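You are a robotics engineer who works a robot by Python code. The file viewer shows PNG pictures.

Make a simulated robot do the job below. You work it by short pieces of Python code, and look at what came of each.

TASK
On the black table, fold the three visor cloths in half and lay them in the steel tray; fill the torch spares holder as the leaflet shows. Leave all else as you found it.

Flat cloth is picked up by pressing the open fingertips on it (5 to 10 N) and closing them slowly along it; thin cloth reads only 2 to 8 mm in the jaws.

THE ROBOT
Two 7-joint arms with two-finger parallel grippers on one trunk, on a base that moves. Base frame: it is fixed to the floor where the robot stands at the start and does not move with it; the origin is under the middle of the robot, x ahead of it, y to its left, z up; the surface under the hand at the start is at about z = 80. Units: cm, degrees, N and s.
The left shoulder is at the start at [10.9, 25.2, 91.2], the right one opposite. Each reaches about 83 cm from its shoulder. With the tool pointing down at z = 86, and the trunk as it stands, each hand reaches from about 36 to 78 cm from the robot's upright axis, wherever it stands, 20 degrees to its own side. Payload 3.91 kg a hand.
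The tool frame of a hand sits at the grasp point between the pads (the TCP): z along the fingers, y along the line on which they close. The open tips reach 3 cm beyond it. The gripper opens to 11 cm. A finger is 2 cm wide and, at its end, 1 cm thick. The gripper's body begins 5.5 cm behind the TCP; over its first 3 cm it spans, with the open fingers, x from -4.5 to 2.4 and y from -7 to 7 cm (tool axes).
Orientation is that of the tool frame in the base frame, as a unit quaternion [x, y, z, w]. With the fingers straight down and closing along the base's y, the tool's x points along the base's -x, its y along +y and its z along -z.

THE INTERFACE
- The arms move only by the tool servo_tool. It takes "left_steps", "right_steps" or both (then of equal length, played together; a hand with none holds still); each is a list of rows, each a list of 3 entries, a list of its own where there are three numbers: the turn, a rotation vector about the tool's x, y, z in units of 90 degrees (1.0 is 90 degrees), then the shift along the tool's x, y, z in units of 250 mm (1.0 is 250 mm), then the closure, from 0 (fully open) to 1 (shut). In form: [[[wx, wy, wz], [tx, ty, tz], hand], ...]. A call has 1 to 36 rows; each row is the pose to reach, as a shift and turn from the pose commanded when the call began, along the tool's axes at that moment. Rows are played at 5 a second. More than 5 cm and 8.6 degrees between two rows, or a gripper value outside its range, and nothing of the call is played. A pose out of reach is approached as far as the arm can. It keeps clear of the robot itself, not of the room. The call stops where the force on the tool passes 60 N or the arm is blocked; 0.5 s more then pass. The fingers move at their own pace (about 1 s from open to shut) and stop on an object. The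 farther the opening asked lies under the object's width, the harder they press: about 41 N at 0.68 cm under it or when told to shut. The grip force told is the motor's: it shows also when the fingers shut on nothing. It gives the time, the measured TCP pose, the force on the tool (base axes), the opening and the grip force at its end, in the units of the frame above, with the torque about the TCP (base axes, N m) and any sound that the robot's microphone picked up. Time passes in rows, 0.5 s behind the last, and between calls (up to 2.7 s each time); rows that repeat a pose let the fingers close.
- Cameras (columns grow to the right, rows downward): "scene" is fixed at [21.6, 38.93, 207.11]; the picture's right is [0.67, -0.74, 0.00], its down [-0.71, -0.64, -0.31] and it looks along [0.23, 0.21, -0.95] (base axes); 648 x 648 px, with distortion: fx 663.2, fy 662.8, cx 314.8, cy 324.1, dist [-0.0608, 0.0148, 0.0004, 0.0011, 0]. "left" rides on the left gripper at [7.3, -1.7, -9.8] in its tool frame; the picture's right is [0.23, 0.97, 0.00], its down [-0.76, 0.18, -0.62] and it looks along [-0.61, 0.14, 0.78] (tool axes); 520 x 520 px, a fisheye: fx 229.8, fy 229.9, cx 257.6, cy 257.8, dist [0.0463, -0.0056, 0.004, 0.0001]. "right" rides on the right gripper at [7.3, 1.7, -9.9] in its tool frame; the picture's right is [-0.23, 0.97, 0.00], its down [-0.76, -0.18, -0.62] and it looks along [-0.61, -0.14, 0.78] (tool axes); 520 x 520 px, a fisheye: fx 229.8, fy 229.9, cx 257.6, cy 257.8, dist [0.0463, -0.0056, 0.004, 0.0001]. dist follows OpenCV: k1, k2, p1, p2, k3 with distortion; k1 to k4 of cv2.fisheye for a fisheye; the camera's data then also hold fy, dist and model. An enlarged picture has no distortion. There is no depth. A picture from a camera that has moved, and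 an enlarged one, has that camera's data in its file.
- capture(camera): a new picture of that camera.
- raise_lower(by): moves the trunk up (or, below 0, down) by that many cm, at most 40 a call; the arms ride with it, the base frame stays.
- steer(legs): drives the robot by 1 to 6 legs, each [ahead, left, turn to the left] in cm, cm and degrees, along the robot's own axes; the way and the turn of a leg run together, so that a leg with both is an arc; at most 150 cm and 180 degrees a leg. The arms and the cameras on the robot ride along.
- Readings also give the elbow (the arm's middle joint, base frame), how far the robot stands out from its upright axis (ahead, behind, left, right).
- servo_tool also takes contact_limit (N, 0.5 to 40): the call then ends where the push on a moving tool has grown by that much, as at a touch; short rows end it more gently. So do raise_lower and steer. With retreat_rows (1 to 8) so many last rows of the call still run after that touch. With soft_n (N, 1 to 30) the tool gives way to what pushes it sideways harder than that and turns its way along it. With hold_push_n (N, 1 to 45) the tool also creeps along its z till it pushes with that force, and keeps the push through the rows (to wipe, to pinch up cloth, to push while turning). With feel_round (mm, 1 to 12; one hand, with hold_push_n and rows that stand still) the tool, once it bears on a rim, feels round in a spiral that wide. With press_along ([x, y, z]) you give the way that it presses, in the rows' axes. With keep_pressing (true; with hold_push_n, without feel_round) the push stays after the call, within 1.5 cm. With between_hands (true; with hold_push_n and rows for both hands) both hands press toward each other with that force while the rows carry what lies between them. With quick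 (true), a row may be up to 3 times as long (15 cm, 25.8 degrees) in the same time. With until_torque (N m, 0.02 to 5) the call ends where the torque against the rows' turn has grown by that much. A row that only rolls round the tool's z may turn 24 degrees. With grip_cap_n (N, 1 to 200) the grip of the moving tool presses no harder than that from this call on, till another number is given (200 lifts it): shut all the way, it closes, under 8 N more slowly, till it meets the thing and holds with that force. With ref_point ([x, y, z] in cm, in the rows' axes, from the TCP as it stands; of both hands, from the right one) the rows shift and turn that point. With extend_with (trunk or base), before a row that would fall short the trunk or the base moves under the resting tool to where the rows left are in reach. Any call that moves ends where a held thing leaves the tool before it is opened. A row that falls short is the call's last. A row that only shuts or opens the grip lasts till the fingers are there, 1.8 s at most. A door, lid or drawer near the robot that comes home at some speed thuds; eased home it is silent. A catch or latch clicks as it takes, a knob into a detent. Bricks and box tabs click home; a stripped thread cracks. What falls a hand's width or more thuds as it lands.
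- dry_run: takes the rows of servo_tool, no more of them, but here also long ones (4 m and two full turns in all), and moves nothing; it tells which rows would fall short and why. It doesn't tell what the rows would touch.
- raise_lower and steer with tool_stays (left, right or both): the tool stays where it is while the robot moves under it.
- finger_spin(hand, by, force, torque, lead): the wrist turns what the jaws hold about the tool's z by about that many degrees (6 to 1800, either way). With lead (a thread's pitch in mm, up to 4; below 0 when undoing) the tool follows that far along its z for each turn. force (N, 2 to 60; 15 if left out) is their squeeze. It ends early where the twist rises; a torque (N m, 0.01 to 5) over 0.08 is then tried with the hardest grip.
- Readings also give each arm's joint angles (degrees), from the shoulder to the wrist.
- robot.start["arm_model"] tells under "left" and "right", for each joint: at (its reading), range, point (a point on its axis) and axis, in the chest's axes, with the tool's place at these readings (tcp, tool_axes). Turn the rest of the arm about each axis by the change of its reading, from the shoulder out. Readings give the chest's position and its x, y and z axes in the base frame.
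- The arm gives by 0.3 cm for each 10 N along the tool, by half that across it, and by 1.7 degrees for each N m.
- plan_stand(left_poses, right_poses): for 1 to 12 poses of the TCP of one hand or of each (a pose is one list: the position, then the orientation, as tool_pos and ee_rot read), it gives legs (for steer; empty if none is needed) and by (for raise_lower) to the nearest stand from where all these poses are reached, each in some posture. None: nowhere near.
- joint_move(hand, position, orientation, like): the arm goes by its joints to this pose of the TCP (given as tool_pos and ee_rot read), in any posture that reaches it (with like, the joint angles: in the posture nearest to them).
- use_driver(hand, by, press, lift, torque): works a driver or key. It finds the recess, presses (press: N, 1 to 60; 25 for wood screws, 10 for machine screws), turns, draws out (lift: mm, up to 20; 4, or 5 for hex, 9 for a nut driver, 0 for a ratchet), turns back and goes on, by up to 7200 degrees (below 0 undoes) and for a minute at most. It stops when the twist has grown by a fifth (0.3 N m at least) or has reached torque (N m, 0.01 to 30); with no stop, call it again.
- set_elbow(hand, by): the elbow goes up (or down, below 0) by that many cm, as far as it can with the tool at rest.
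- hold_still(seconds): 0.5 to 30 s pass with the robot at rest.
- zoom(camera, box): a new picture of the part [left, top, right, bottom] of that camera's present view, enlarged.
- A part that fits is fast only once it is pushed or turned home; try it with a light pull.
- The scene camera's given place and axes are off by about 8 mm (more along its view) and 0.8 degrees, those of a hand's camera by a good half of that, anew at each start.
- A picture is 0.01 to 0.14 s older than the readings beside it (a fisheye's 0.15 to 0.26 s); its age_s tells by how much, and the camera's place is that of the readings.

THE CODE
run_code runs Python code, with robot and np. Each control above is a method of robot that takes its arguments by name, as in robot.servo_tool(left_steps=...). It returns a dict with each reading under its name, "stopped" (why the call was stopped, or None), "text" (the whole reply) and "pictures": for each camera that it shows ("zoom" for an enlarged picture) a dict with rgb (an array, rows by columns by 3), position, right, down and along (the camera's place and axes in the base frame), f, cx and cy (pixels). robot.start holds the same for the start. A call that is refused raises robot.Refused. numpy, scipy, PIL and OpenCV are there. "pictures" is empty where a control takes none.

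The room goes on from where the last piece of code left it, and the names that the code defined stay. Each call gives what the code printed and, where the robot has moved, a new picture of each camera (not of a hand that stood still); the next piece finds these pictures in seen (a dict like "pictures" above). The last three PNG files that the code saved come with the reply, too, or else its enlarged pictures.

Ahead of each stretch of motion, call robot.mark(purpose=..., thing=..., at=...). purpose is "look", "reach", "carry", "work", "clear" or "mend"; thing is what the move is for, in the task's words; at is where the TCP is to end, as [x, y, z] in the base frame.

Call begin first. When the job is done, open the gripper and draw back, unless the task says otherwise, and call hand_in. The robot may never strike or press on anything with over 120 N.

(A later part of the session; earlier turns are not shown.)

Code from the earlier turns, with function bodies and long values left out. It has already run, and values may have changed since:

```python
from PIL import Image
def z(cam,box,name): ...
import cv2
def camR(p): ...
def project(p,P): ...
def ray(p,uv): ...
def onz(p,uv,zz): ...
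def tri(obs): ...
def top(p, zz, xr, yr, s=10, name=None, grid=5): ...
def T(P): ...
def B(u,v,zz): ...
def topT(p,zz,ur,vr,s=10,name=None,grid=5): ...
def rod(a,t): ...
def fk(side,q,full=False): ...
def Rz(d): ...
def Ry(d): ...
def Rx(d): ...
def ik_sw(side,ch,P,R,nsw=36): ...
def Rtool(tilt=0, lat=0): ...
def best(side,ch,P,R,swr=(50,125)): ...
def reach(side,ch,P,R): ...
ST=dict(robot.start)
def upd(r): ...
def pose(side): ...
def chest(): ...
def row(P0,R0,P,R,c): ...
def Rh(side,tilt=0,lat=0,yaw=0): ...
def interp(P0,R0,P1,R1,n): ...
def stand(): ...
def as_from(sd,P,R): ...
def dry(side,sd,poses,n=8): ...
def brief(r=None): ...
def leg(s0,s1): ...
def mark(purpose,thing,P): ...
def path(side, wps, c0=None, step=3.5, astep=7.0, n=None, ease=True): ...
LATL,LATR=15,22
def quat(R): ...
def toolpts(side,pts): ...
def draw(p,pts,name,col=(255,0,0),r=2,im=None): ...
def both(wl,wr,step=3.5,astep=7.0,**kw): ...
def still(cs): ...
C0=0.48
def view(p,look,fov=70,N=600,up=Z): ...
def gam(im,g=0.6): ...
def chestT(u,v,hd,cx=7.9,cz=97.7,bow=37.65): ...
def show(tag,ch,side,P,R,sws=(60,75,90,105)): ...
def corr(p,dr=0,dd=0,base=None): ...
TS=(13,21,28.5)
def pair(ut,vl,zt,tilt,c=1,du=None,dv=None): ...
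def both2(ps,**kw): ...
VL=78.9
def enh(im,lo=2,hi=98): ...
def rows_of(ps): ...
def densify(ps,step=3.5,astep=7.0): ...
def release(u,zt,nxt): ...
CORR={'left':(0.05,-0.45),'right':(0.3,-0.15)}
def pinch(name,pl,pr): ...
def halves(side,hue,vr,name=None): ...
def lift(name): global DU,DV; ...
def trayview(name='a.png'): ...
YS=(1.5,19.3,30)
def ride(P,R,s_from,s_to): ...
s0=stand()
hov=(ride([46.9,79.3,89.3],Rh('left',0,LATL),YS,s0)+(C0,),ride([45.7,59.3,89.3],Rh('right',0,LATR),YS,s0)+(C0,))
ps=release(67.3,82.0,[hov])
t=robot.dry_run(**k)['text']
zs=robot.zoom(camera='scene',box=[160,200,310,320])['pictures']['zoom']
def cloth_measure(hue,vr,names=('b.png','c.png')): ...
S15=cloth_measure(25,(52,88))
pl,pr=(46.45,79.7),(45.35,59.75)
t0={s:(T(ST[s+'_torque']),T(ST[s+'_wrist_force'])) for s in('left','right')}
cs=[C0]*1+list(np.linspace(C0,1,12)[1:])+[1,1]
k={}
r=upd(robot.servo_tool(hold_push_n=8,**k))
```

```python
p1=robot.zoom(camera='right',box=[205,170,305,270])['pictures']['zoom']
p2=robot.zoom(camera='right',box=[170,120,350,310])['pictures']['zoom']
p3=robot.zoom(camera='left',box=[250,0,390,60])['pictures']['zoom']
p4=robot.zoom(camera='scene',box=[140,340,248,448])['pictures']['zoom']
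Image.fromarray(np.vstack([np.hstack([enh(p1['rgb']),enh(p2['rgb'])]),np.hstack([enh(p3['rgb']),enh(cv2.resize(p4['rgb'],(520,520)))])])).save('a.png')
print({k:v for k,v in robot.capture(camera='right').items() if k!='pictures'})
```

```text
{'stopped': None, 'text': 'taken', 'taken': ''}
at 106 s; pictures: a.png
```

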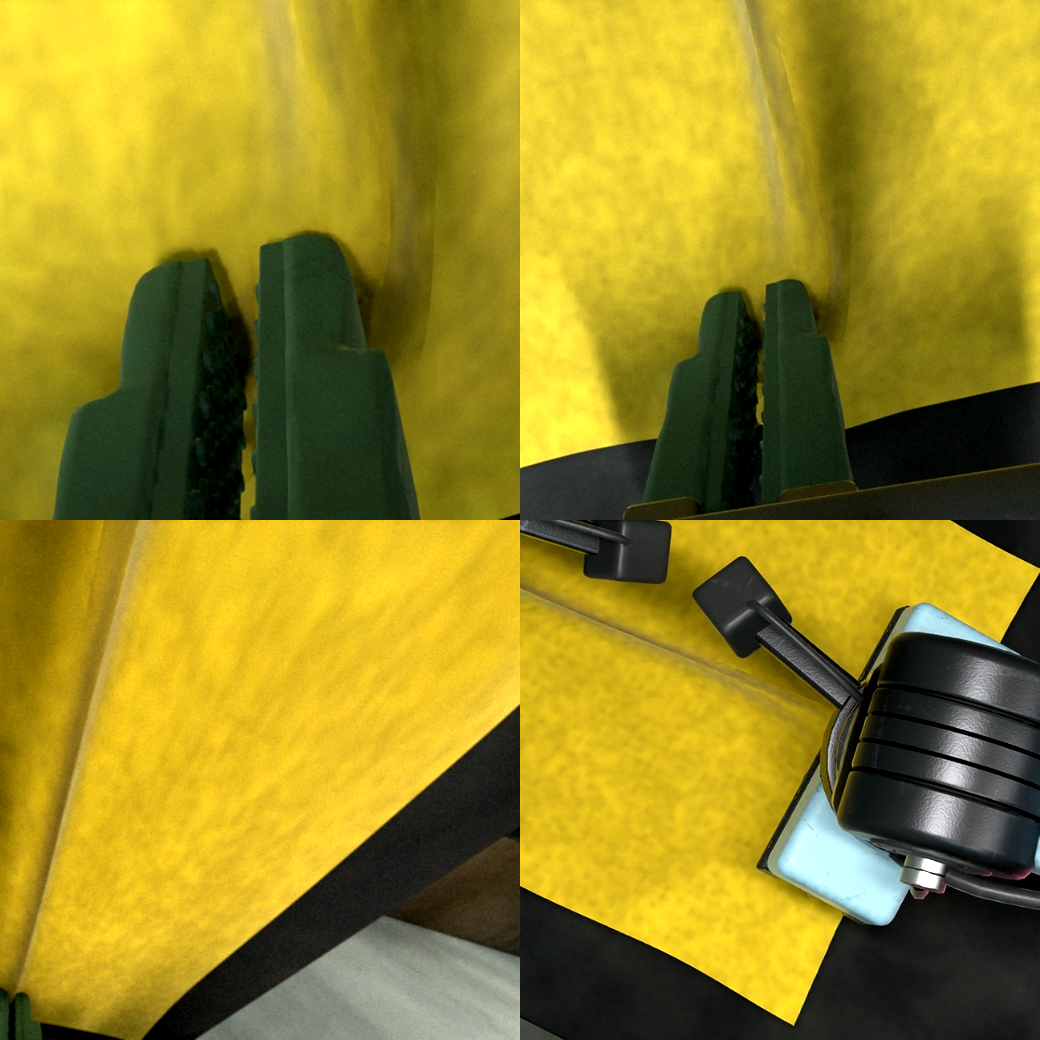

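```python
P0,R0=pose('right'); Rn=Rh('right',0,LATR)
mark('mend','yellow visor cloth',[45.8,59.9,86])
rows=[row(P0,R0,P0+[0,0,0.6],Rn,0.9),row(P0,R0,P0+[0,0,1.5],Rn,0.88),row(P0,R0,P0+[0.2,0,2.2],Rn,0.8),row(P0,R0,[45.7,59.9,86],Rn,0.68),row(P0,R0,[45.8,59.9,86],Rn,0.62)]
r=upd(robot.servo_tool(right_steps=rows)); brief(r)
halves('right',25,(52,88),'b.png')
p1=robot.zoom(camera='right',box=[170,120,350,310])['pictures']['zoom']; p2=robot.zoom(camera='right',box=[130,0,370,200])['pictures']['zoom']
Image.fromarray(np.hstack([enh(p1['rgb']),enh(p2['rgb'])])).save('a.png')
```

```text
left P [46.46 79.91 83.29] z [-0.    0.26 -0.97] y [-1. -0.  0.] w 0.23 gf 40.8 F [ 0.17 -1.2   8.7 ] E [ 15.8  73.1 100.5] q [135.9, 30.4, -96.4, 62.7, 82.6, -91.9, 91.3]
right P [46.1  59.92 85.45] z [ 0.    0.36 -0.93] y [ 1.   -0.01  0.  ] w 4.23 gf 0.1 F [-0.07  0.12 -0.3 ] E [48.5 22.9 96.9] q [127.2, -3.4, -76.6, 67.4, -99.6, 81.3, 10.5]
stand [ 1.7 19.2 30.1] chest [ 8.31 23.05 97.74] t 108.1 out [75.0, 32.0, 47.0, 31.0]
right v 59.9 near 10.75 far 9.95
right v 61.9 near 10.55 far 10.05
right v 64.9 near 10.5 far 10.5
at 108 s; pictures: scene, right, b.png, a.png
```

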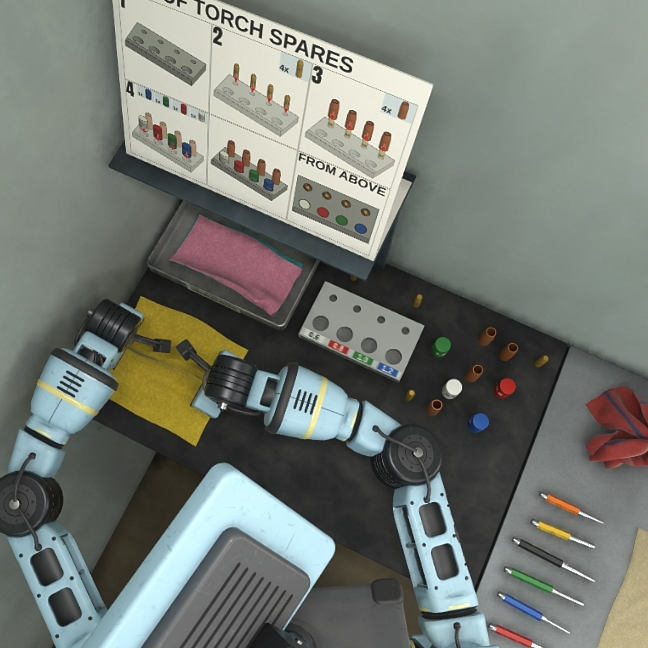

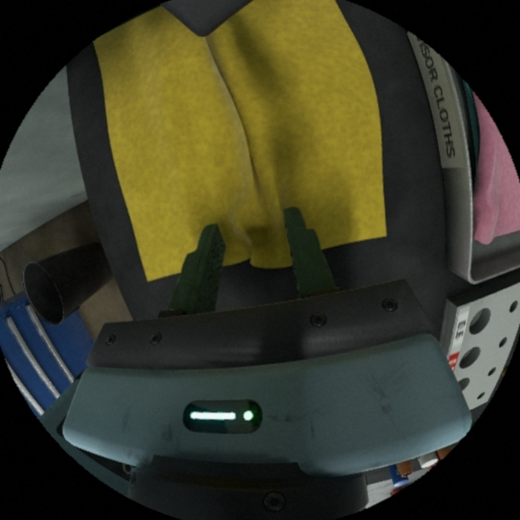

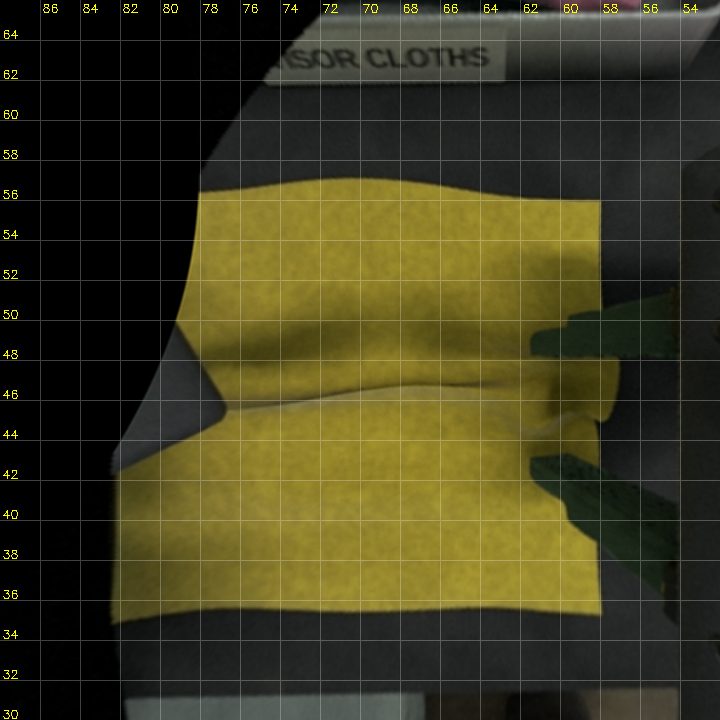

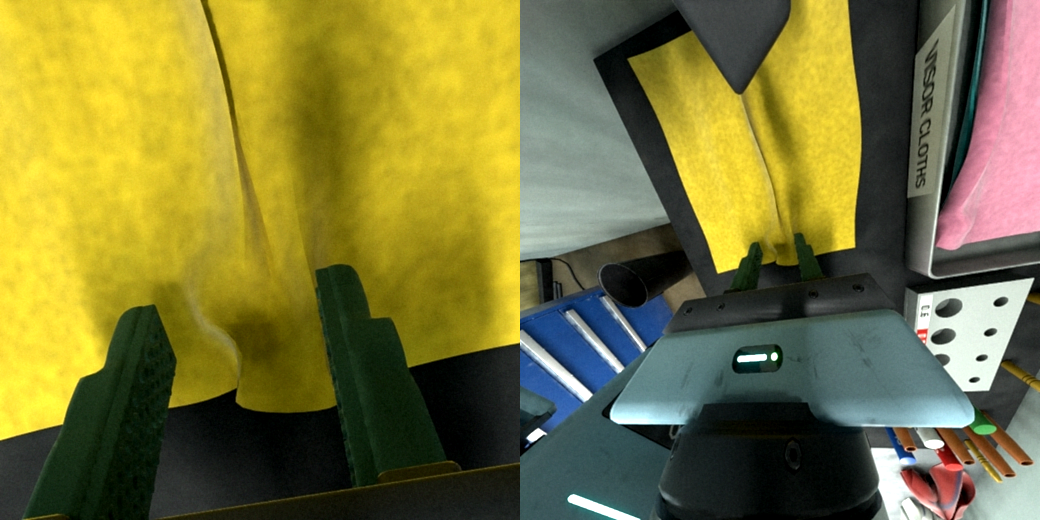

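```python
P0,R0=pose('right'); Rn=Rh('right',0,LATR)
mark('mend','yellow visor cloth',[45.7,60,83.7])
c5=1-5.2/11
rows=[row(P0,R0,[46.1,60,85.3],Rn,c5),row(P0,R0,[46.05,60,84.8],Rn,c5),row(P0,R0,[46.0,60,84.2],Rn,c5),row(P0,R0,[46.0,60,83.75],Rn,c5),row(P0,R0,[46.0,60,83.7],Rn,c5)]
for f in np.linspace(0,1,9)[1:]: rows.append(row(P0,R0,[46.0-0.35*min(1,2*f),60,83.7],Rn,c5+(1-c5)*f))
rows+=[rows[-1]]*2
r=upd(robot.servo_tool(right_steps=rows)); brief(r)
halves('right',25,(52,88),'b.png')
p1=robot.zoom(camera='right',box=[170,120,350,310])['pictures']['zoom']; p2=robot.zoom(camera='right',box=[205,170,305,270])['pictures']['zoom']
Image.fromarray(np.hstack([enh(p1['rgb']),enh(p2['rgb'])])).save('a.png')
```

```text
left P [46.46 79.91 83.29] z [-0.    0.26 -0.97] y [-1. -0.  0.] w 0.23 gf 41.3 F [ 0.17 -1.2   8.9 ] E [ 15.8  73.1 100.5] q [135.9, 30.4, -96.4, 62.7, 82.6, -91.9, 91.3]
right P [45.64 60.   83.75] z [ 0.01  0.37 -0.93] y [ 1.   -0.01  0.  ] w 0.81 gf 14.1 F [0.95 1.81 2.5 ] E [48.7 22.7 95.9] q [125.4, -2.9, -77.7, 69.4, -101.3, 79.4, 11.9]
stand [ 1.7 19.2 30.1] chest [ 8.3  23.06 97.74] t 117.4 out [75.0, 32.0, 47.0, 31.0]
right v 60.0 near 9.19 far 8.16
right v 62.0 near 9.24 far 8.56
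right v 65.0 near 9.49 far 9.41
at 117 s; pictures: scene, right, b.png, a.png
```

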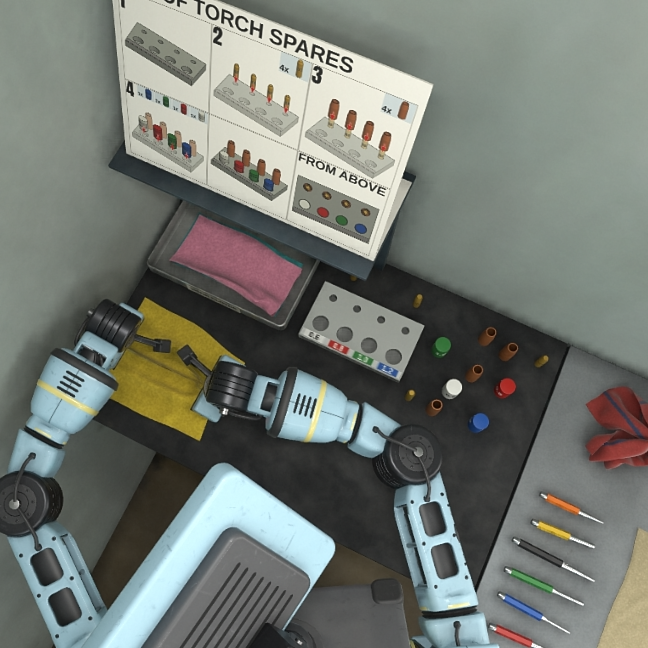

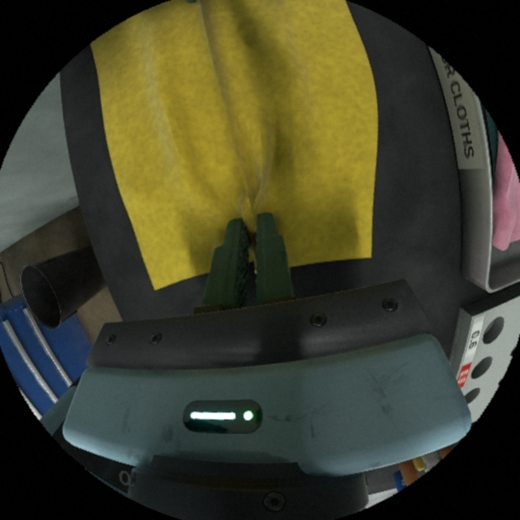

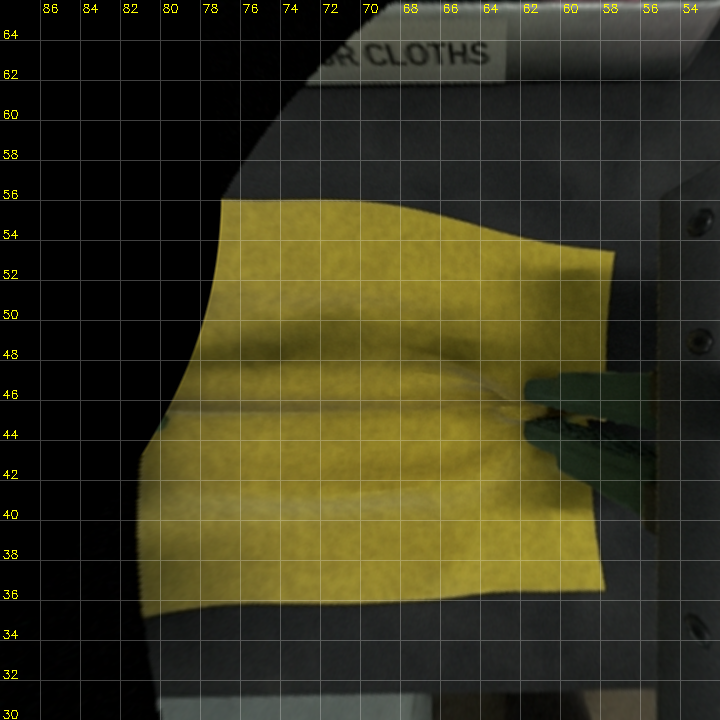

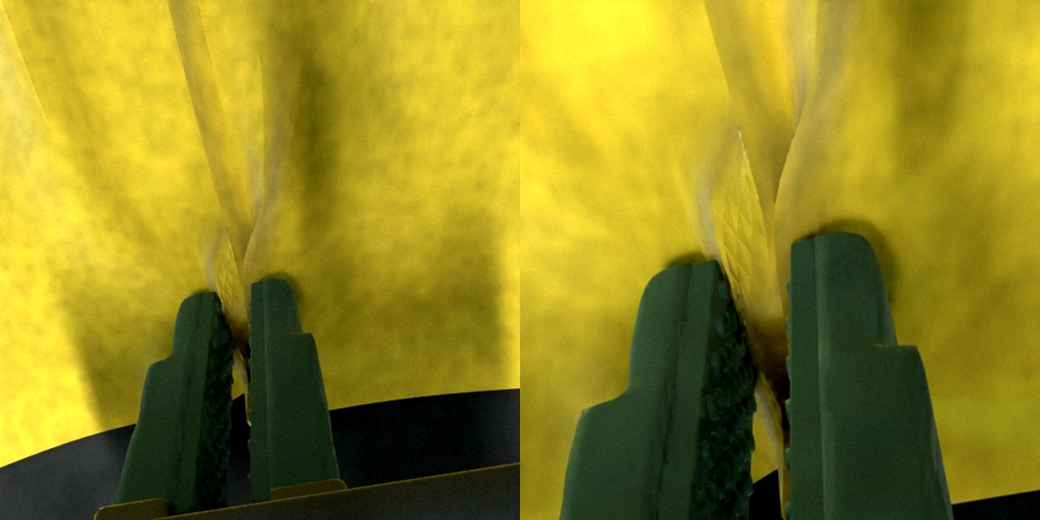

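```python
P0,R0=pose('right'); Rn=Rh('right',0,LATR)
mark('mend','yellow visor cloth',[45.9,60,83.5])
c0=1-0.9/11; c1=1-9.0/11
rows=[row(P0,R0,P0,Rn,c0)]*2+[row(P0,R0,P0+[0.4*f,0,0],Rn,c0+(c1-c0)*f) for f in np.linspace(0,1,13)[1:]]
r=upd(robot.servo_tool(right_steps=rows,hold_push_n=5)); brief(r)
halves('right',25,(52,88),'b.png')
p1=robot.zoom(camera='right',box=[120,100,400,320])['pictures']['zoom']; p2=robot.zoom(camera='right',box=[130,0,370,200])['pictures']['zoom']
Image.fromarray(np.hstack([enh(p1['rgb']),enh(p2['rgb'])])).save('a.png')
```

```text
left P [46.45 79.9  83.29] z [-0.    0.26 -0.97] y [-1. -0.  0.] w 0.23 gf 40.9 F [ 0.26 -0.91  8.7 ] E [ 15.8  73.1 100.5] q [135.9, 30.4, -96.4, 62.7, 82.6, -91.8, 91.3]
right P [46.14 60.2  83.49] z [-0.    0.38 -0.93] y [1. 0. 0.] w 8.93 gf 0.0 F [ 2.65 -0.57  5.1 ] E [48.6 22.8 95.7] q [125.1, -3.0, -77.5, 68.0, -101.1, 78.8, 10.2]
stand [ 1.7 19.2 30.1] chest [ 8.31 23.02 97.74] t 122.8 out [75.0, 32.0, 47.0, 31.0]
right v 60.2 near 10.99 far 9.56
right v 62.2 near 10.74 far 9.26
right v 65.2 near 10.44 far 9.51
at 123 s; pictures: scene, right, b.png, a.png
```

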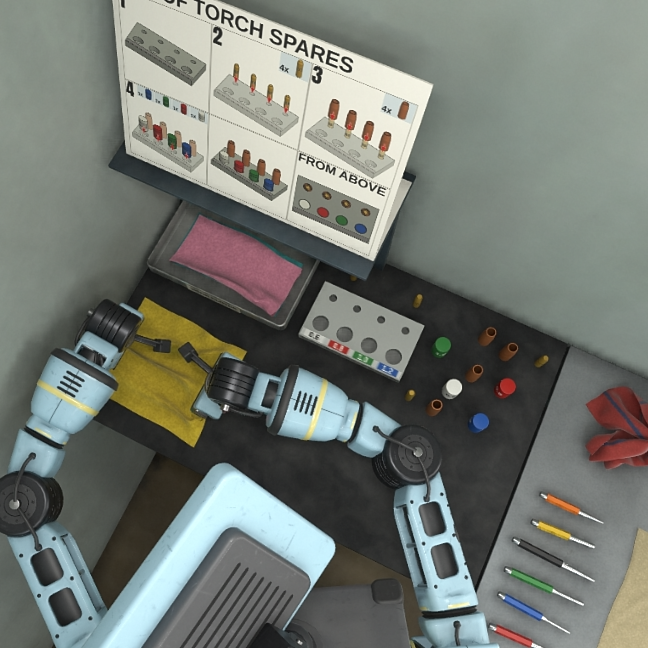

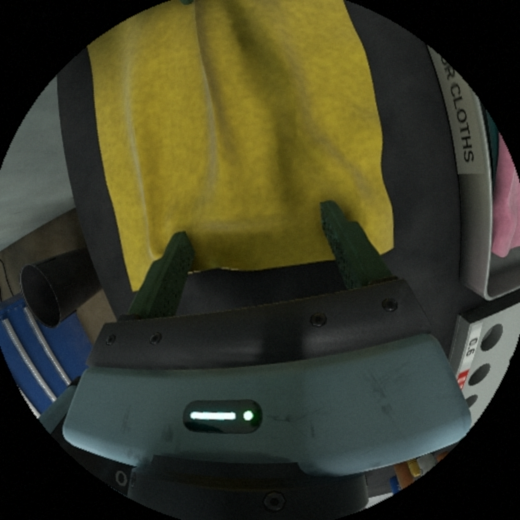

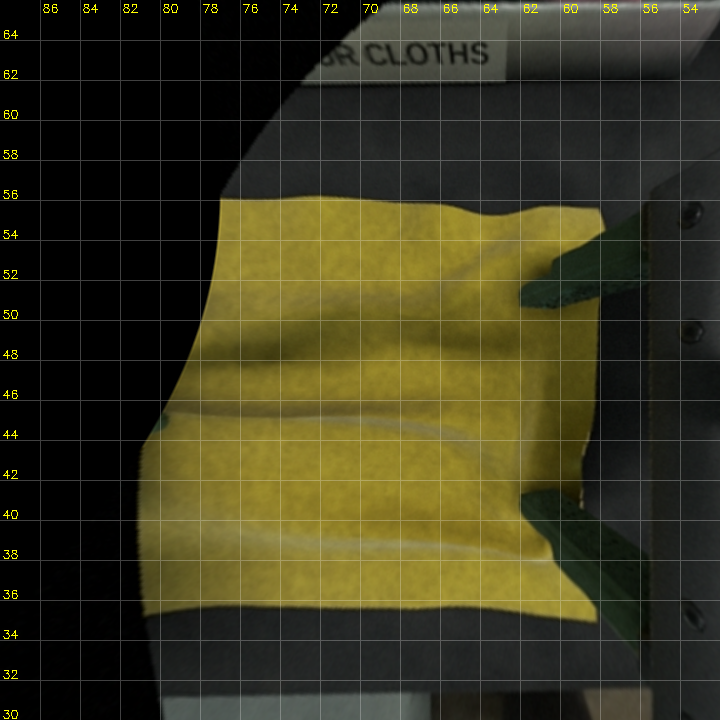

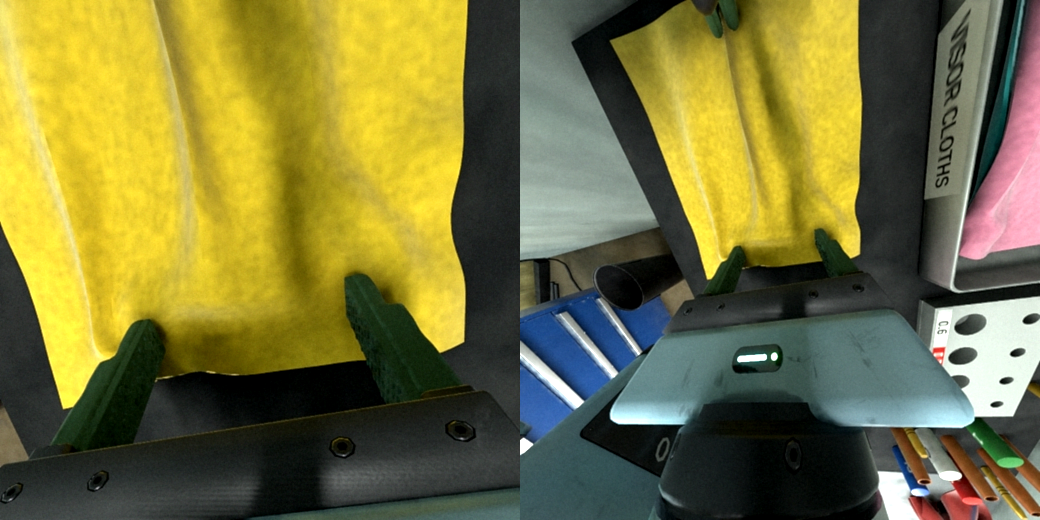

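```python
def hp(im):
    g=np.log(im[...,:2].astype(np.float32).mean(2)+5); return cv2.GaussianBlur(g,(0,0),1.5)-cv2.GaussianBlur(g,(0,0),9)
flat=hp(topT(corr(S15['right'],*CORR['right']),80.15,(30,66),(52,88),20,None,0))
def material(pts,half=1.5):
    p=robot.capture(camera='right')['pictures']['right']
    cur=hp(topT(corr(p,*CORR['right']),80.15,(30,66),(52,88),20,None,0)); h=int(half*20)
    for u,v in pts:
        i,j=int((66-u)*20),int((88-v)*20); best=None
        for ang in (-8,-4,0,4,8):
            M=cv2.getRotationMatrix2D((j,i),ang,1); c=cv2.warpAffine(cur,M,cur.shape[::-1])
            t=c[i-h:i+h,j-h:j+h]; s=flat[i-h-90:i+h+90,j-h-30:j+h+30]
            m=cv2.matchTemplate(s,t,cv2.TM_CCOEFF_NORMED); _,mx,_,loc=cv2.minMaxLoc(m)
            if best is None or mx>best[0]: best=(mx,u-(loc[1]-90)/20,v-(loc[0]-30)/20,ang)
        print((u,v),'-> flat u %.2f v %.2f'%best[1:3],'score %.2f'%best[0],best[3])
material([(46,60.5),(44,60.5),(48,60.3),(46,63.5),(48,63.5),(44.5,63),(47.5,66),(41.5,66),(53,68),(37.3,68)],1.4)
```

```text
(46, 60.5) -> flat u 42.60 v 60.60 score 0.45 -8
(44, 60.5) -> flat u 45.30 v 59.15 score 0.74 8
(48, 60.3) -> flat u 45.95 v 59.15 score 0.53 -8
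(46, 63.5) -> flat u 47.15 v 63.35 score 0.60 0
(48, 63.5) -> flat u 48.40 v 63.65 score 0.68 -4
(44.5, 63) -> flat u 48.10 v 64.45 score 0.43 -8
(47.5, 66) -> flat u 47.85 v 64.75 score 0.55 8
(41.5, 66) -> flat u 40.90 v 66.05 score 0.61 8
(53, 68) -> flat u 55.60 v 68.45 score 0.71 0
(37.3, 68) -> flat u 35.00 v 68.10 score 0.98 0
at 123 s; pictures: none, as the robot has not moved
```

```python
def hp(im):
    g=np.log(im[...,:2].astype(np.float32).mean(2)+5); d=cv2.GaussianBlur(g,(0,0),1.6)-cv2.GaussianBlur(g,(0,0),4)
    return np.clip(d/np.sqrt(cv2.GaussianBlur(d*d,(0,0),8)+1e-6),-2.5,2.5)
flat=hp(topT(corr(S15['right'],*CORR['right']),80.15,(30,66),(52,88),20,None,0))
material([(46,60.5),(44,60.5),(48,60.3),(46,62),(46,63.5),(48,63.5),(44.5,63),(47.5,66),(41.5,66),(47,68),(43,68),(53,68),(37.3,68)],1.6)
p=robot.capture(camera='right')['pictures']['right']
cur=hp(topT(corr(p,*CORR['right']),80.15,(30,66),(52,88),20,None,0))
f=lambda a:cv2.resize(np.clip(a[240:560,380:640]*50+128,0,255).astype(np.uint8),None,fx=2,fy=2)
Image.fromarray(np.hstack([f(flat),f(cur)])).save('a.png')
```

```text
(46, 60.5) -> flat u 49.30 v 60.00 score 0.37 4
(44, 60.5) -> flat u 42.15 v 59.15 score 0.31 0
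(48, 60.3) -> flat u 44.30 v 60.50 score 0.35 0
(46, 62) -> flat u 47.10 v 61.80 score 0.35 0
(46, 63.5) -> flat u 47.20 v 63.40 score 0.69 0
(48, 63.5) -> flat u 49.20 v 63.35 score 0.52 -4
(44.5, 63) -> flat u 45.65 v 62.75 score 0.46 0
(47.5, 66) -> flat u 48.40 v 65.75 score 0.34 8
(41.5, 66) -> flat u 40.95 v 66.05 score 0.61 8
(47, 68) -> flat u 48.55 v 68.00 score 0.53 0
(43, 68) -> flat u 42.35 v 68.00 score 0.45 0
(53, 68) -> flat u 55.55 v 68.40 score 0.66 0
(37.3, 68) -> flat u 35.05 v 68.10 score 0.61 0
at 123 s; pictures: a.png
```

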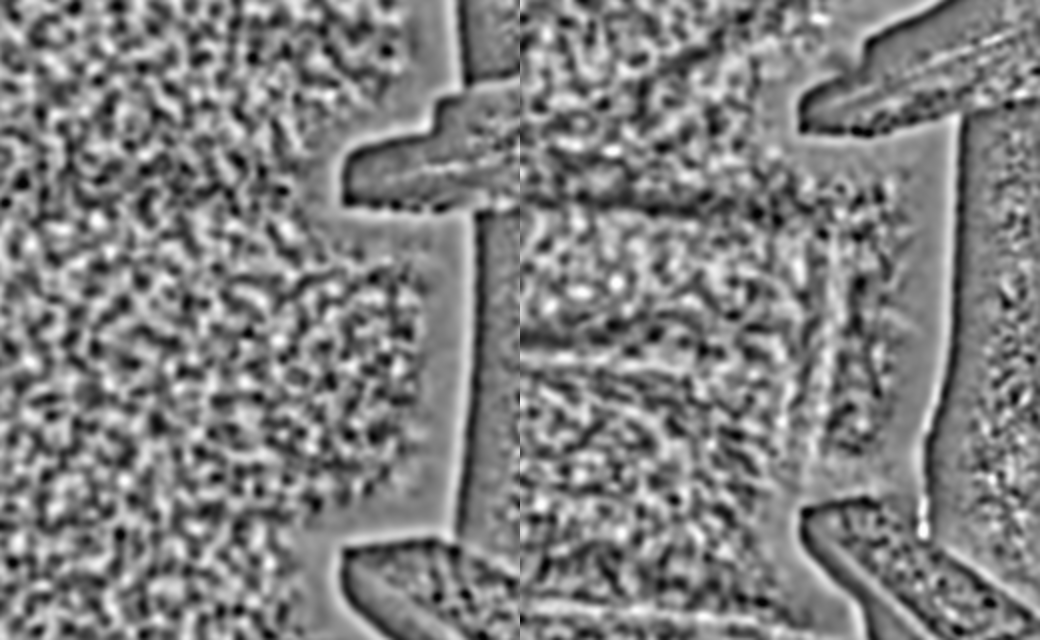

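```python
P0,R0=pose('right'); Rn=Rh('right',-0.35,LATR)
mark('mend','yellow visor cloth',[44.2,60,83.5])
c1=1-8.9/11; c5=1-5.4/11
rows=[row(P0,R0,P0+[0,0,0.7],Rn,c1),row(P0,R0,P0+[-0.2,0,1.6],Rn,c1),row(P0,R0,[45.2,60,85.6],Rn,0.33),row(P0,R0,[44.5,59.9,85.5],Rn,0.47),row(P0,R0,[44.3,59.9,85.0],Rn,c5),row(P0,R0,[44.25,59.9,84.3],Rn,c5),row(P0,R0,[44.25,59.9,84.0],Rn,c5)]
r=upd(robot.servo_tool(right_steps=rows)); brief(r)
t0=(T(ST['right_torque']),T(ST['right_wrist_force']))
P0,R0=pose('right')
r=upd(robot.servo_tool(right_steps=[row(P0,R0,[44.25,P0[1],P0[2]],Rn,c5)]*5,hold_push_n=6)); brief(r)
dt=T(ST['right_torque'])-t0[0]; dF=T(ST['right_wrist_force'])-t0[1]
print('dtorque',dt,'dF',dF,'near minus far N',(dt[1]+0.031*dF[0])/0.033, 'tilt',np.degrees(pose('right')[1][0,2]))
material([(46,63.5),(44.5,63.5),(48,63.5),(47,68),(43,68)],1.6)
p1=robot.zoom(camera='right',box=[120,100,400,320])['pictures']['zoom']; Image.fromarray(enh(p1['rgb'])).save('a.png')
```

```text
left P [46.46 79.91 83.29] z [-0.    0.26 -0.97] y [-1. -0.  0.] w 0.23 gf 41.2 F [ 0.2 -1.1  8.6] E [ 15.8  73.1 100.5] q [135.9, 30.4, -96.4, 62.7, 82.6, -91.9, 91.3]
right P [44.19 59.86 83.74] z [-0.01  0.37 -0.93] y [ 1.    0.   -0.01] w 5.45 gf 0.2 F [-0.1   0.03  0.8 ] E [48.6 22.8 95.8] q [125.3, -3.1, -77.6, 71.2, -100.9, 79.8, 13.6]
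stand [ 1.7 19.2 30.1] chest [ 8.31 23.05 97.74] t 124.5 out [75.0, 32.0, 47.0, 31.0]
left P [46.45 79.9  83.29] z [-0.    0.26 -0.97] y [-1. -0.  0.] w 0.23 gf 41.4 F [ 0.53 -0.68  8.5 ] E [ 15.8  73.1 100.5] q [135.9, 30.4, -96.4, 62.7, 82.5, -91.8, 91.3]
right P [44.24 60.03 83.46] z [-0.    0.38 -0.93] y [ 1.  0. -0.] w 5.31 gf 0.1 F [ 0.61 -1.12  5.  ] E [48.6 22.9 95.6] q [125.0, -3.2, -77.9, 71.1, -101.5, 79.2, 13.6]
stand [ 1.7 19.2 30.1] chest [ 8.3  23.03 97.74] t 125.7 out [75.0, 32.0, 47.0, 31.0]
dtorque [-0.03  0.03  0.02] dF [ 0.71 -1.14  4.2 ] near minus far N 1.5862465778386685 tilt -0.14632082056503667
(46, 63.5) -> flat u 47.65 v 63.35 score 0.39 -4
(44.5, 63.5) -> flat u 43.40 v 62.40 score 0.26 8
(48, 63.5) -> flat u 49.75 v 63.40 score 0.48 0
(47, 68) -> flat u 48.75 v 68.00 score 0.51 4
(43, 68) -> flat u 42.40 v 67.95 score 0.59 4
at 126 s; pictures: scene, right, a.png
```

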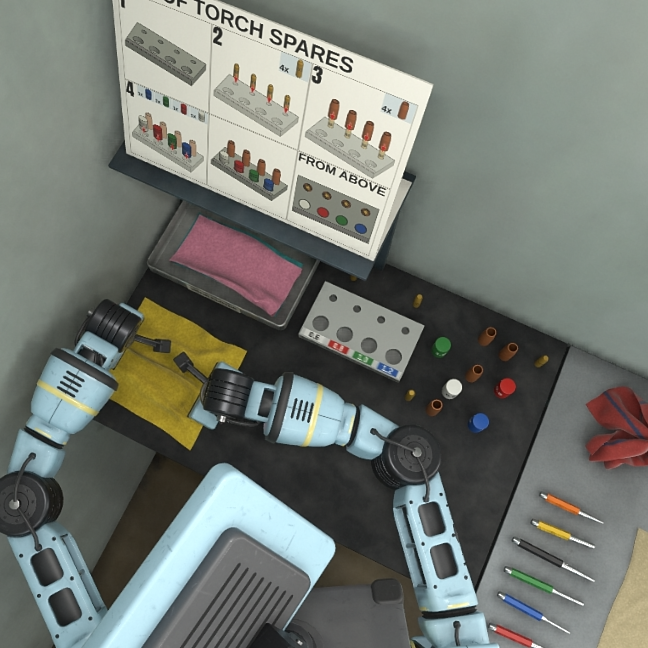

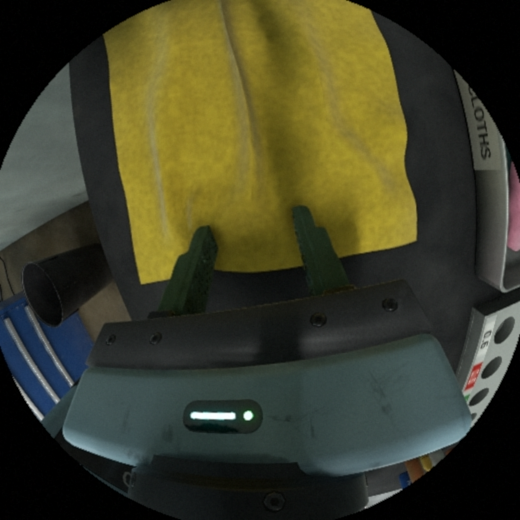

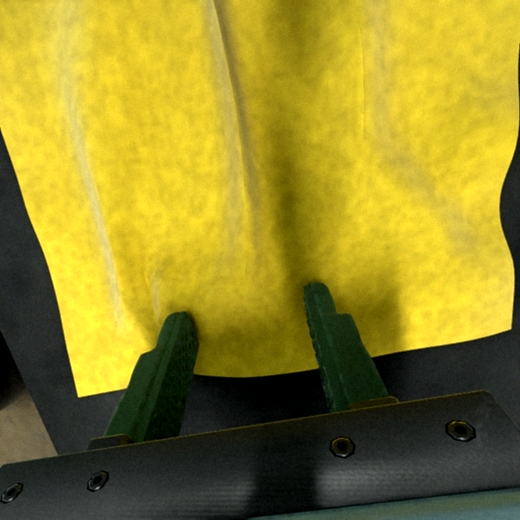

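```python
P0,R0=pose('right')
cs=list(np.linspace(c5,1,12)[1:])+[1,1]
r=upd(robot.servo_tool(right_steps=[row(P0,R0,P0,Ry(0.2)@R0,c) for c in cs],hold_push_n=6)); brief(r)
halves('right',25,(52,88),'b.png')
material([(48,63.5),(49,66),(51,61),(40,62),(41.5,66),(38,61)],1.6)
p1=robot.zoom(camera='right',box=[150,60,380,310])['pictures']['zoom']; p2=robot.zoom(camera='right',box=[205,170,305,270])['pictures']['zoom']
Image.fromarray(np.hstack([enh(p1['rgb']),enh(p2['rgb'])])).save('a.png')
```

```text
left P [46.44 79.91 83.29] z [-0.    0.25 -0.97] y [-1. -0.  0.] w 0.23 gf 41.1 F [ 1.23 -0.78  8.1 ] E [ 15.8  73.1 100.5] q [135.9, 30.4, -96.4, 62.7, 82.5, -91.8, 91.4]
right P [44.05 60.15 83.44] z [-0.01  0.38 -0.92] y [ 1.    0.01 -0.01] w 0.23 gf 40.9 F [-3.12  0.39  6.3 ] E [48.5 22.9 95.5] q [124.8, -3.3, -77.7, 70.9, -101.1, 79.0, 13.3]
stand [ 1.7 19.2 30.1] chest [ 8.27 23.04 97.74] t 130.5 out [75.0, 32.0, 47.0, 31.0]
right v 60.2 near 9.7 far 10.0
right v 62.2 near 9.3 far 10.35
right v 65.2 near 8.85 far 11.15
(48, 63.5) -> flat u 50.95 v 63.50 score 0.77 8
(49, 66) -> flat u 51.55 v 66.10 score 0.71 8
(51, 61) -> flat u 54.45 v 61.30 score 0.59 8
(40, 62) -> flat u 39.40 v 61.55 score 0.41 -8
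(41.5, 66) -> flat u 40.90 v 65.75 score 0.61 4
(38, 61) -> flat u 36.60 v 60.75 score 0.30 4
at 131 s; pictures: scene, right, b.png, a.png
```

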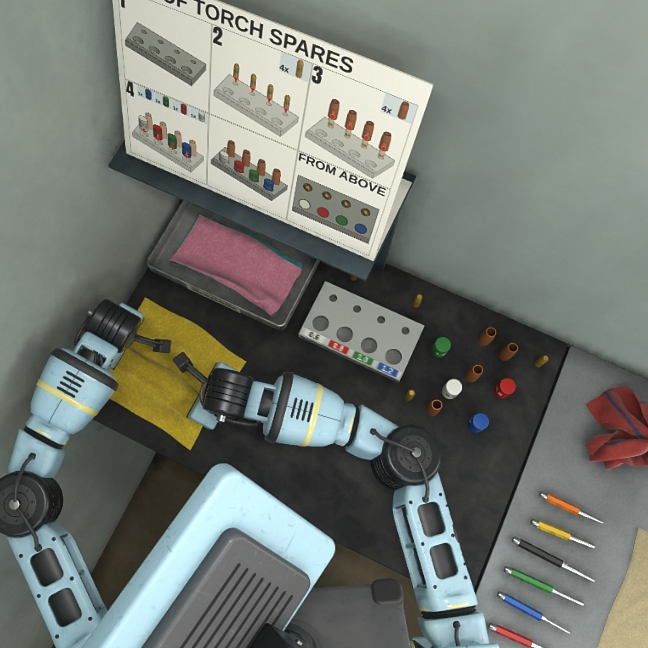

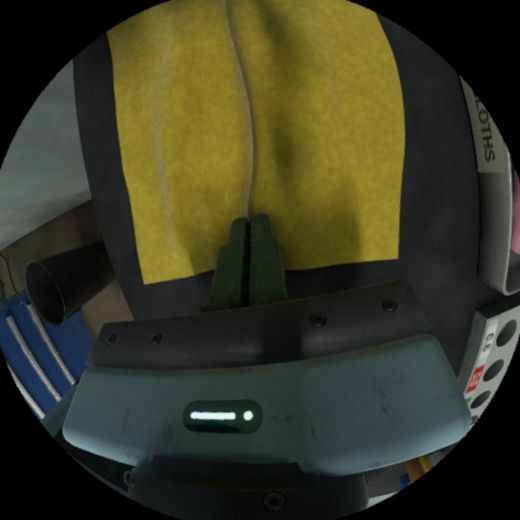

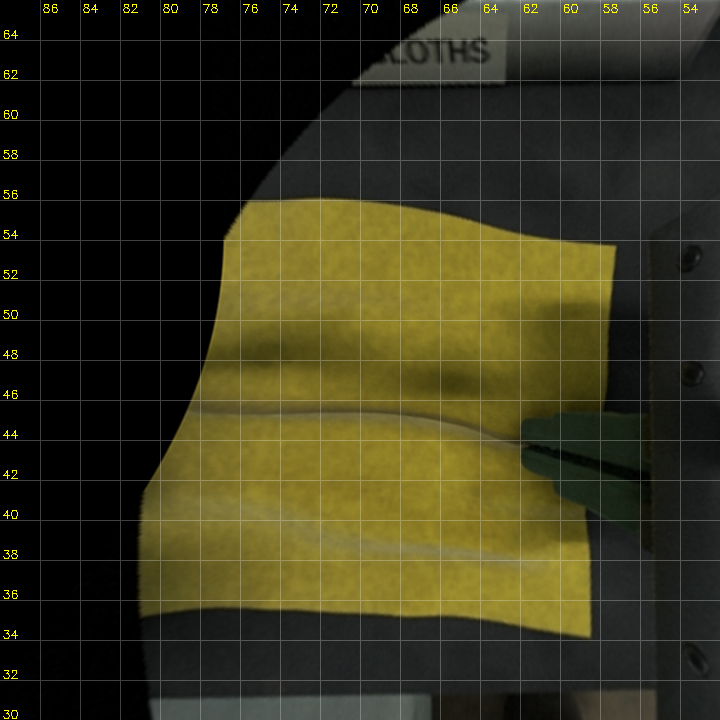

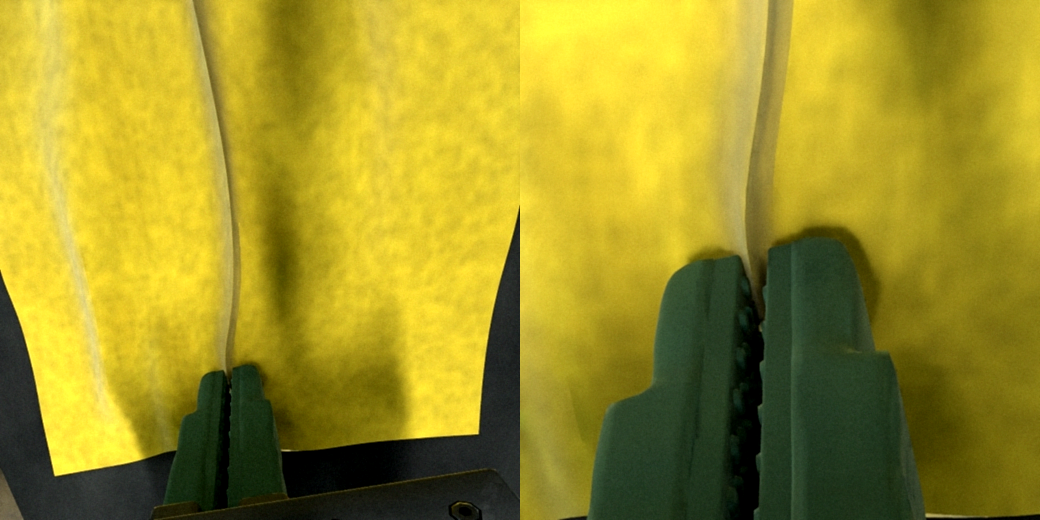

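```python
Pl,Pr=pose('left')[0],pose('right')[0]
DU,DV=-1.2,-19.98
El=np.array([47.2,78.6,97.0]); Ml=np.array([46.45,79.7,87])
k=both([(Ml,Rh('left',0,LATL),1),(El,Rh('left',20,LATL),1)],[(Ml+[-1.8,-19.85,0],Rh('right',0,LATR),1),(El+[DU,DV,0],Rh('right',20,LATR),1)],step=1.5,c0=1)
t=robot.dry_run(**k)['text']; assert t.startswith('every'),t
mark('work','yellow visor cloth',El)
r=upd(robot.servo_tool(**k)); brief(r)
assert not r['stopped'] and ST['left_grip_width']>0.12 and ST['right_grip_width']>0.12
s0=stand(); mark('carry','yellow visor cloth',ride(*pose('left'),s0,TS)[0])
r=upd(robot.steer(legs=[leg(s0,TS)])); brief(r)
```

```text
left P [47.3  78.6  96.54] z [ 0.33  0.26 -0.91] y [-0.94 -0.   -0.34] w 0.23 gf 40.9 F [-0.24 -0.45  0.1 ] E [ 11.5  74.6 105. ] q [145.3, 37.1, -88.4, 73.3, 82.4, -88.1, 98.2]
right P [46.1  58.74 96.68] z [ 0.32  0.37 -0.87] y [ 0.94 -0.    0.35] w 0.23 gf 40.5 F [-1.3   0.17  1.2 ] E [ 47.1  22.9 105. ] q [141.8, -4.4, -77.8, 72.2, -105.0, 89.4, 12.8]
stand [ 1.7 19.2 30.1] chest [ 8.36 23.1  97.58] t 133.2 out [73.0, 32.0, 50.0, 31.0]
left P [60.21 79.15 96.48] z [ 0.33  0.26 -0.91] y [-0.94  0.03 -0.34] w 0.23 gf 40.9 F [-0.04 -0.51 -0.1 ] E [ 24.3  76.  105. ] q [145.3, 37.1, -88.5, 73.3, 82.4, -88.1, 98.2]
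right P [58.53 59.24 96.65] z [ 0.33  0.36 -0.87] y [ 0.94 -0.03  0.35] w 0.23 gf 41.0 F [-0.84 -0.38  1.2 ] E [ 58.5  23.4 105. ] q [141.7, -4.4, -77.8, 72.3, -105.0, 89.4, 12.8]
stand [12.8 21.  28.4] chest [19.79 24.74 97.59] t 134.8 out [73.0, 32.0, 50.0, 31.0]
at 135 s; pictures: scene, right, left
```

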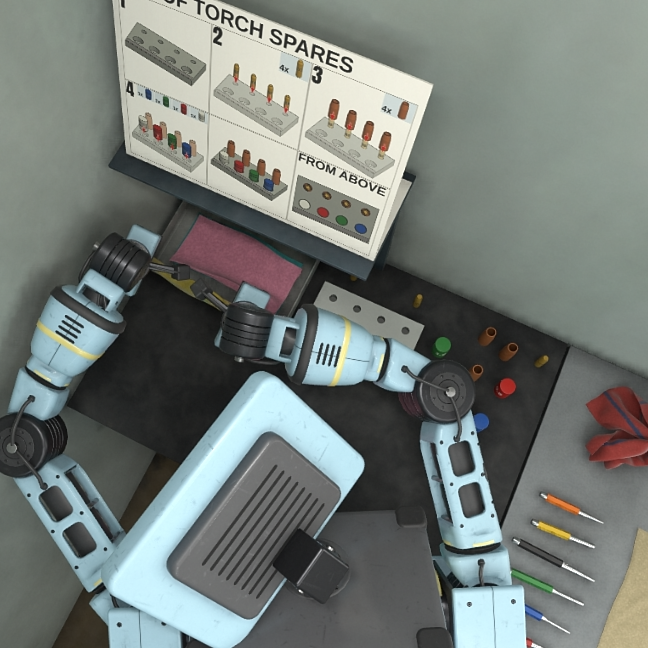

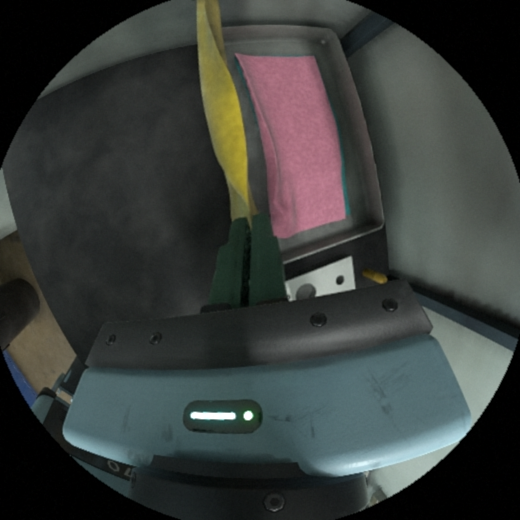

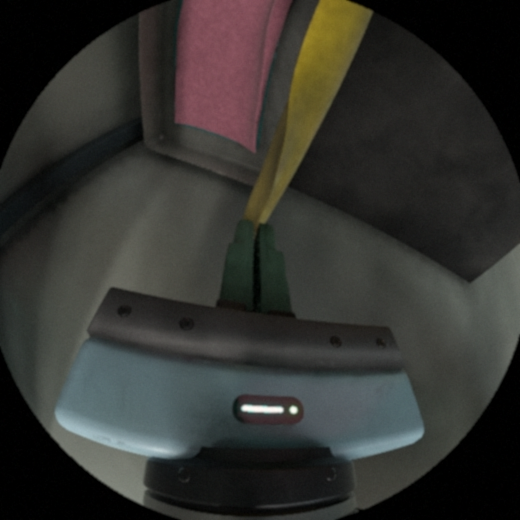

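```python
DV=-20.1; DU=-0.8
ps=[pair(64.5,VL,95.2,30),pair(73,VL,95.1,47),pair(77,VL,94.4,50),pair(78.4,VL,93.1,50)]
k=both2(ps,step=2.0,astep=5,c0=1); t=robot.dry_run(**k)['text']; assert t.startswith('every'),t
mark('carry','yellow visor cloth',ps[-1][0][0])
r=upd(robot.servo_tool(**k)); brief(r)
p1=robot.zoom(camera='right',box=[40,0,320,330])['pictures']['zoom']
p2=robot.zoom(camera='left',box=[230,20,490,300])['pictures']['zoom']
Image.fromarray(np.hstack([enh(p1['rgb']),enh(p2['rgb'])])).save('a.png')
```

```text
left P [76.11 78.87 95.02] z [ 0.74  0.26 -0.62] y [-0.64  0.   -0.77] w 0.23 gf 40.9 F [-0.24 -0.45  0.5 ] E [ 31.9  71.7 100.7] q [135.1, 23.0, -83.7, 52.7, 69.7, -53.4, 103.3]
right P [75.21 58.75 95.12] z [ 0.71  0.38 -0.59] y [ 0.64 -0.    0.77] w 0.23 gf 41.1 F [-1.57 -0.37  2.3 ] E [ 60.8  20.9 103.8] q [140.8, 1.4, -92.0, 66.3, -127.5, 73.1, -0.3]
stand [12.8 21.  28.4] chest [19.81 24.73 97.54] t 139.7 out [86.0, 32.0, 43.0, 31.0]
at 140 s; pictures: scene, right, left, a.png
```

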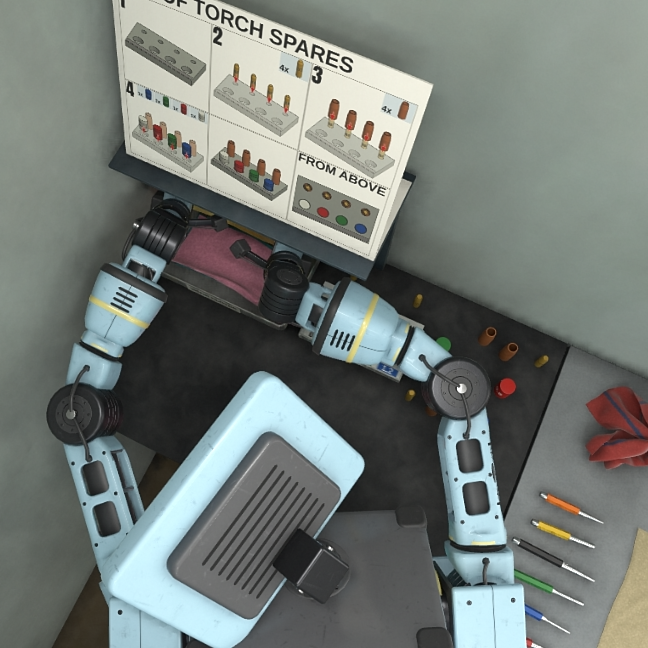

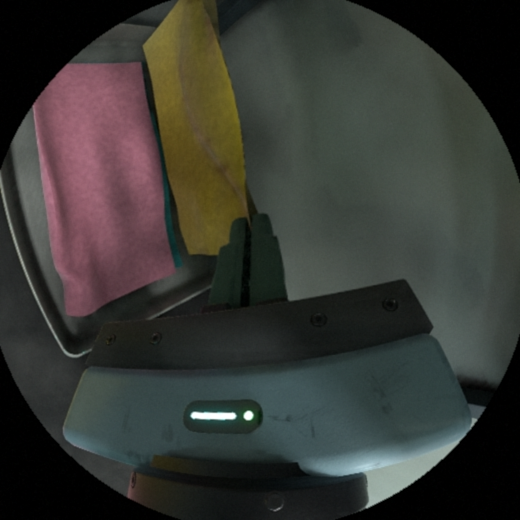

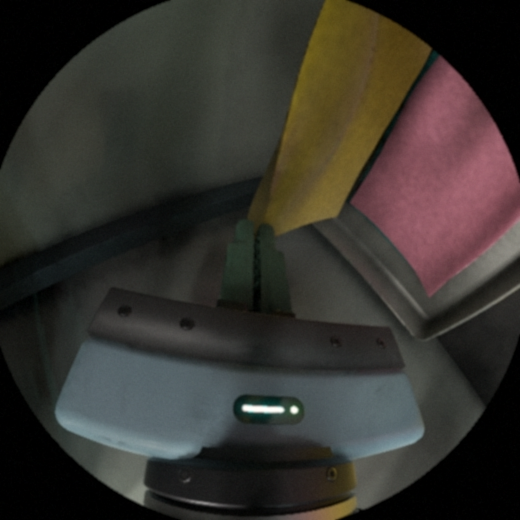

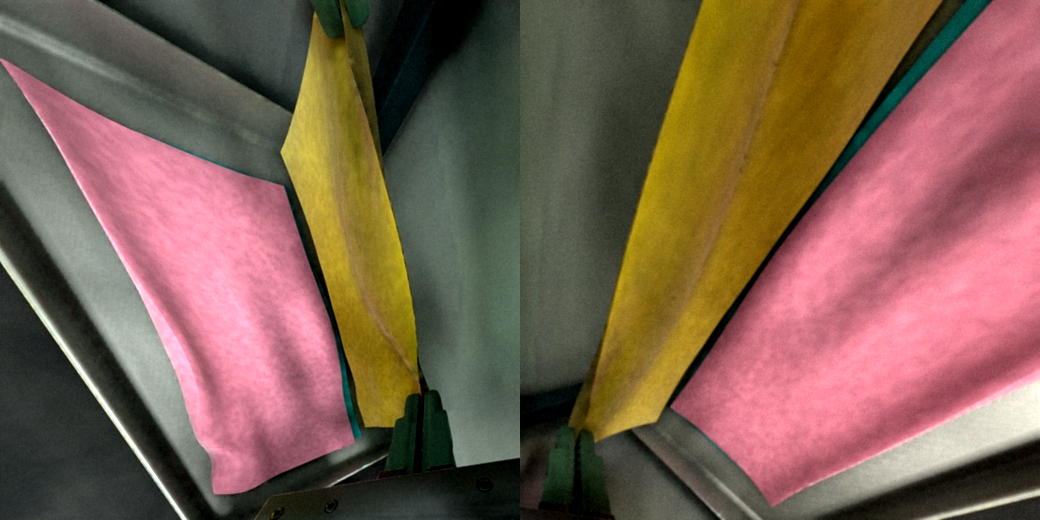

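```python
DV=-20.3
LAY3=[(78.1,92.0,50),(77.3,91.2,49),(76.1,90.2,47),(74.6,88.9,44),(73.1,87.5,41),(71.6,85.9,38),(70.1,84.4,34),(68.8,83.2,31),(67.6,82.6,28)]
ps=[pair(u,VL,zz,t) for u,zz,t in LAY3]
k=both2(ps,step=1.1,astep=4,c0=1); t=robot.dry_run(**k)['text']; assert t.startswith('every'),t
mark('carry','yellow visor cloth',ps[-1][0][0])
r=upd(robot.servo_tool(**k)); brief(r)
trayview()
```

```text
left P [66.18 78.87 85.29] z [ 0.45  0.26 -0.85] y [-0.88 -0.01 -0.47] w 0.23 gf 40.9 F [ 0.28 -0.81  0.4 ] E [26.9 75.8 98.9] q [132.8, 34.3, -89.4, 71.9, 72.5, -70.2, 106.0]
right P [65.34 58.55 85.22] z [ 0.43  0.37 -0.82] y [0.88 0.   0.47] w 0.23 gf 41.2 F [-0.82  0.03  1.2 ] E [61.6 21.  98.8] q [131.8, 1.8, -87.5, 76.9, -118.0, 78.1, 10.6]
stand [12.8 21.  28.4] chest [19.83 24.73 97.53] t 144.0 out [77.0, 32.0, 48.0, 31.0]
at 144 s; pictures: scene, right, left, a.png
```

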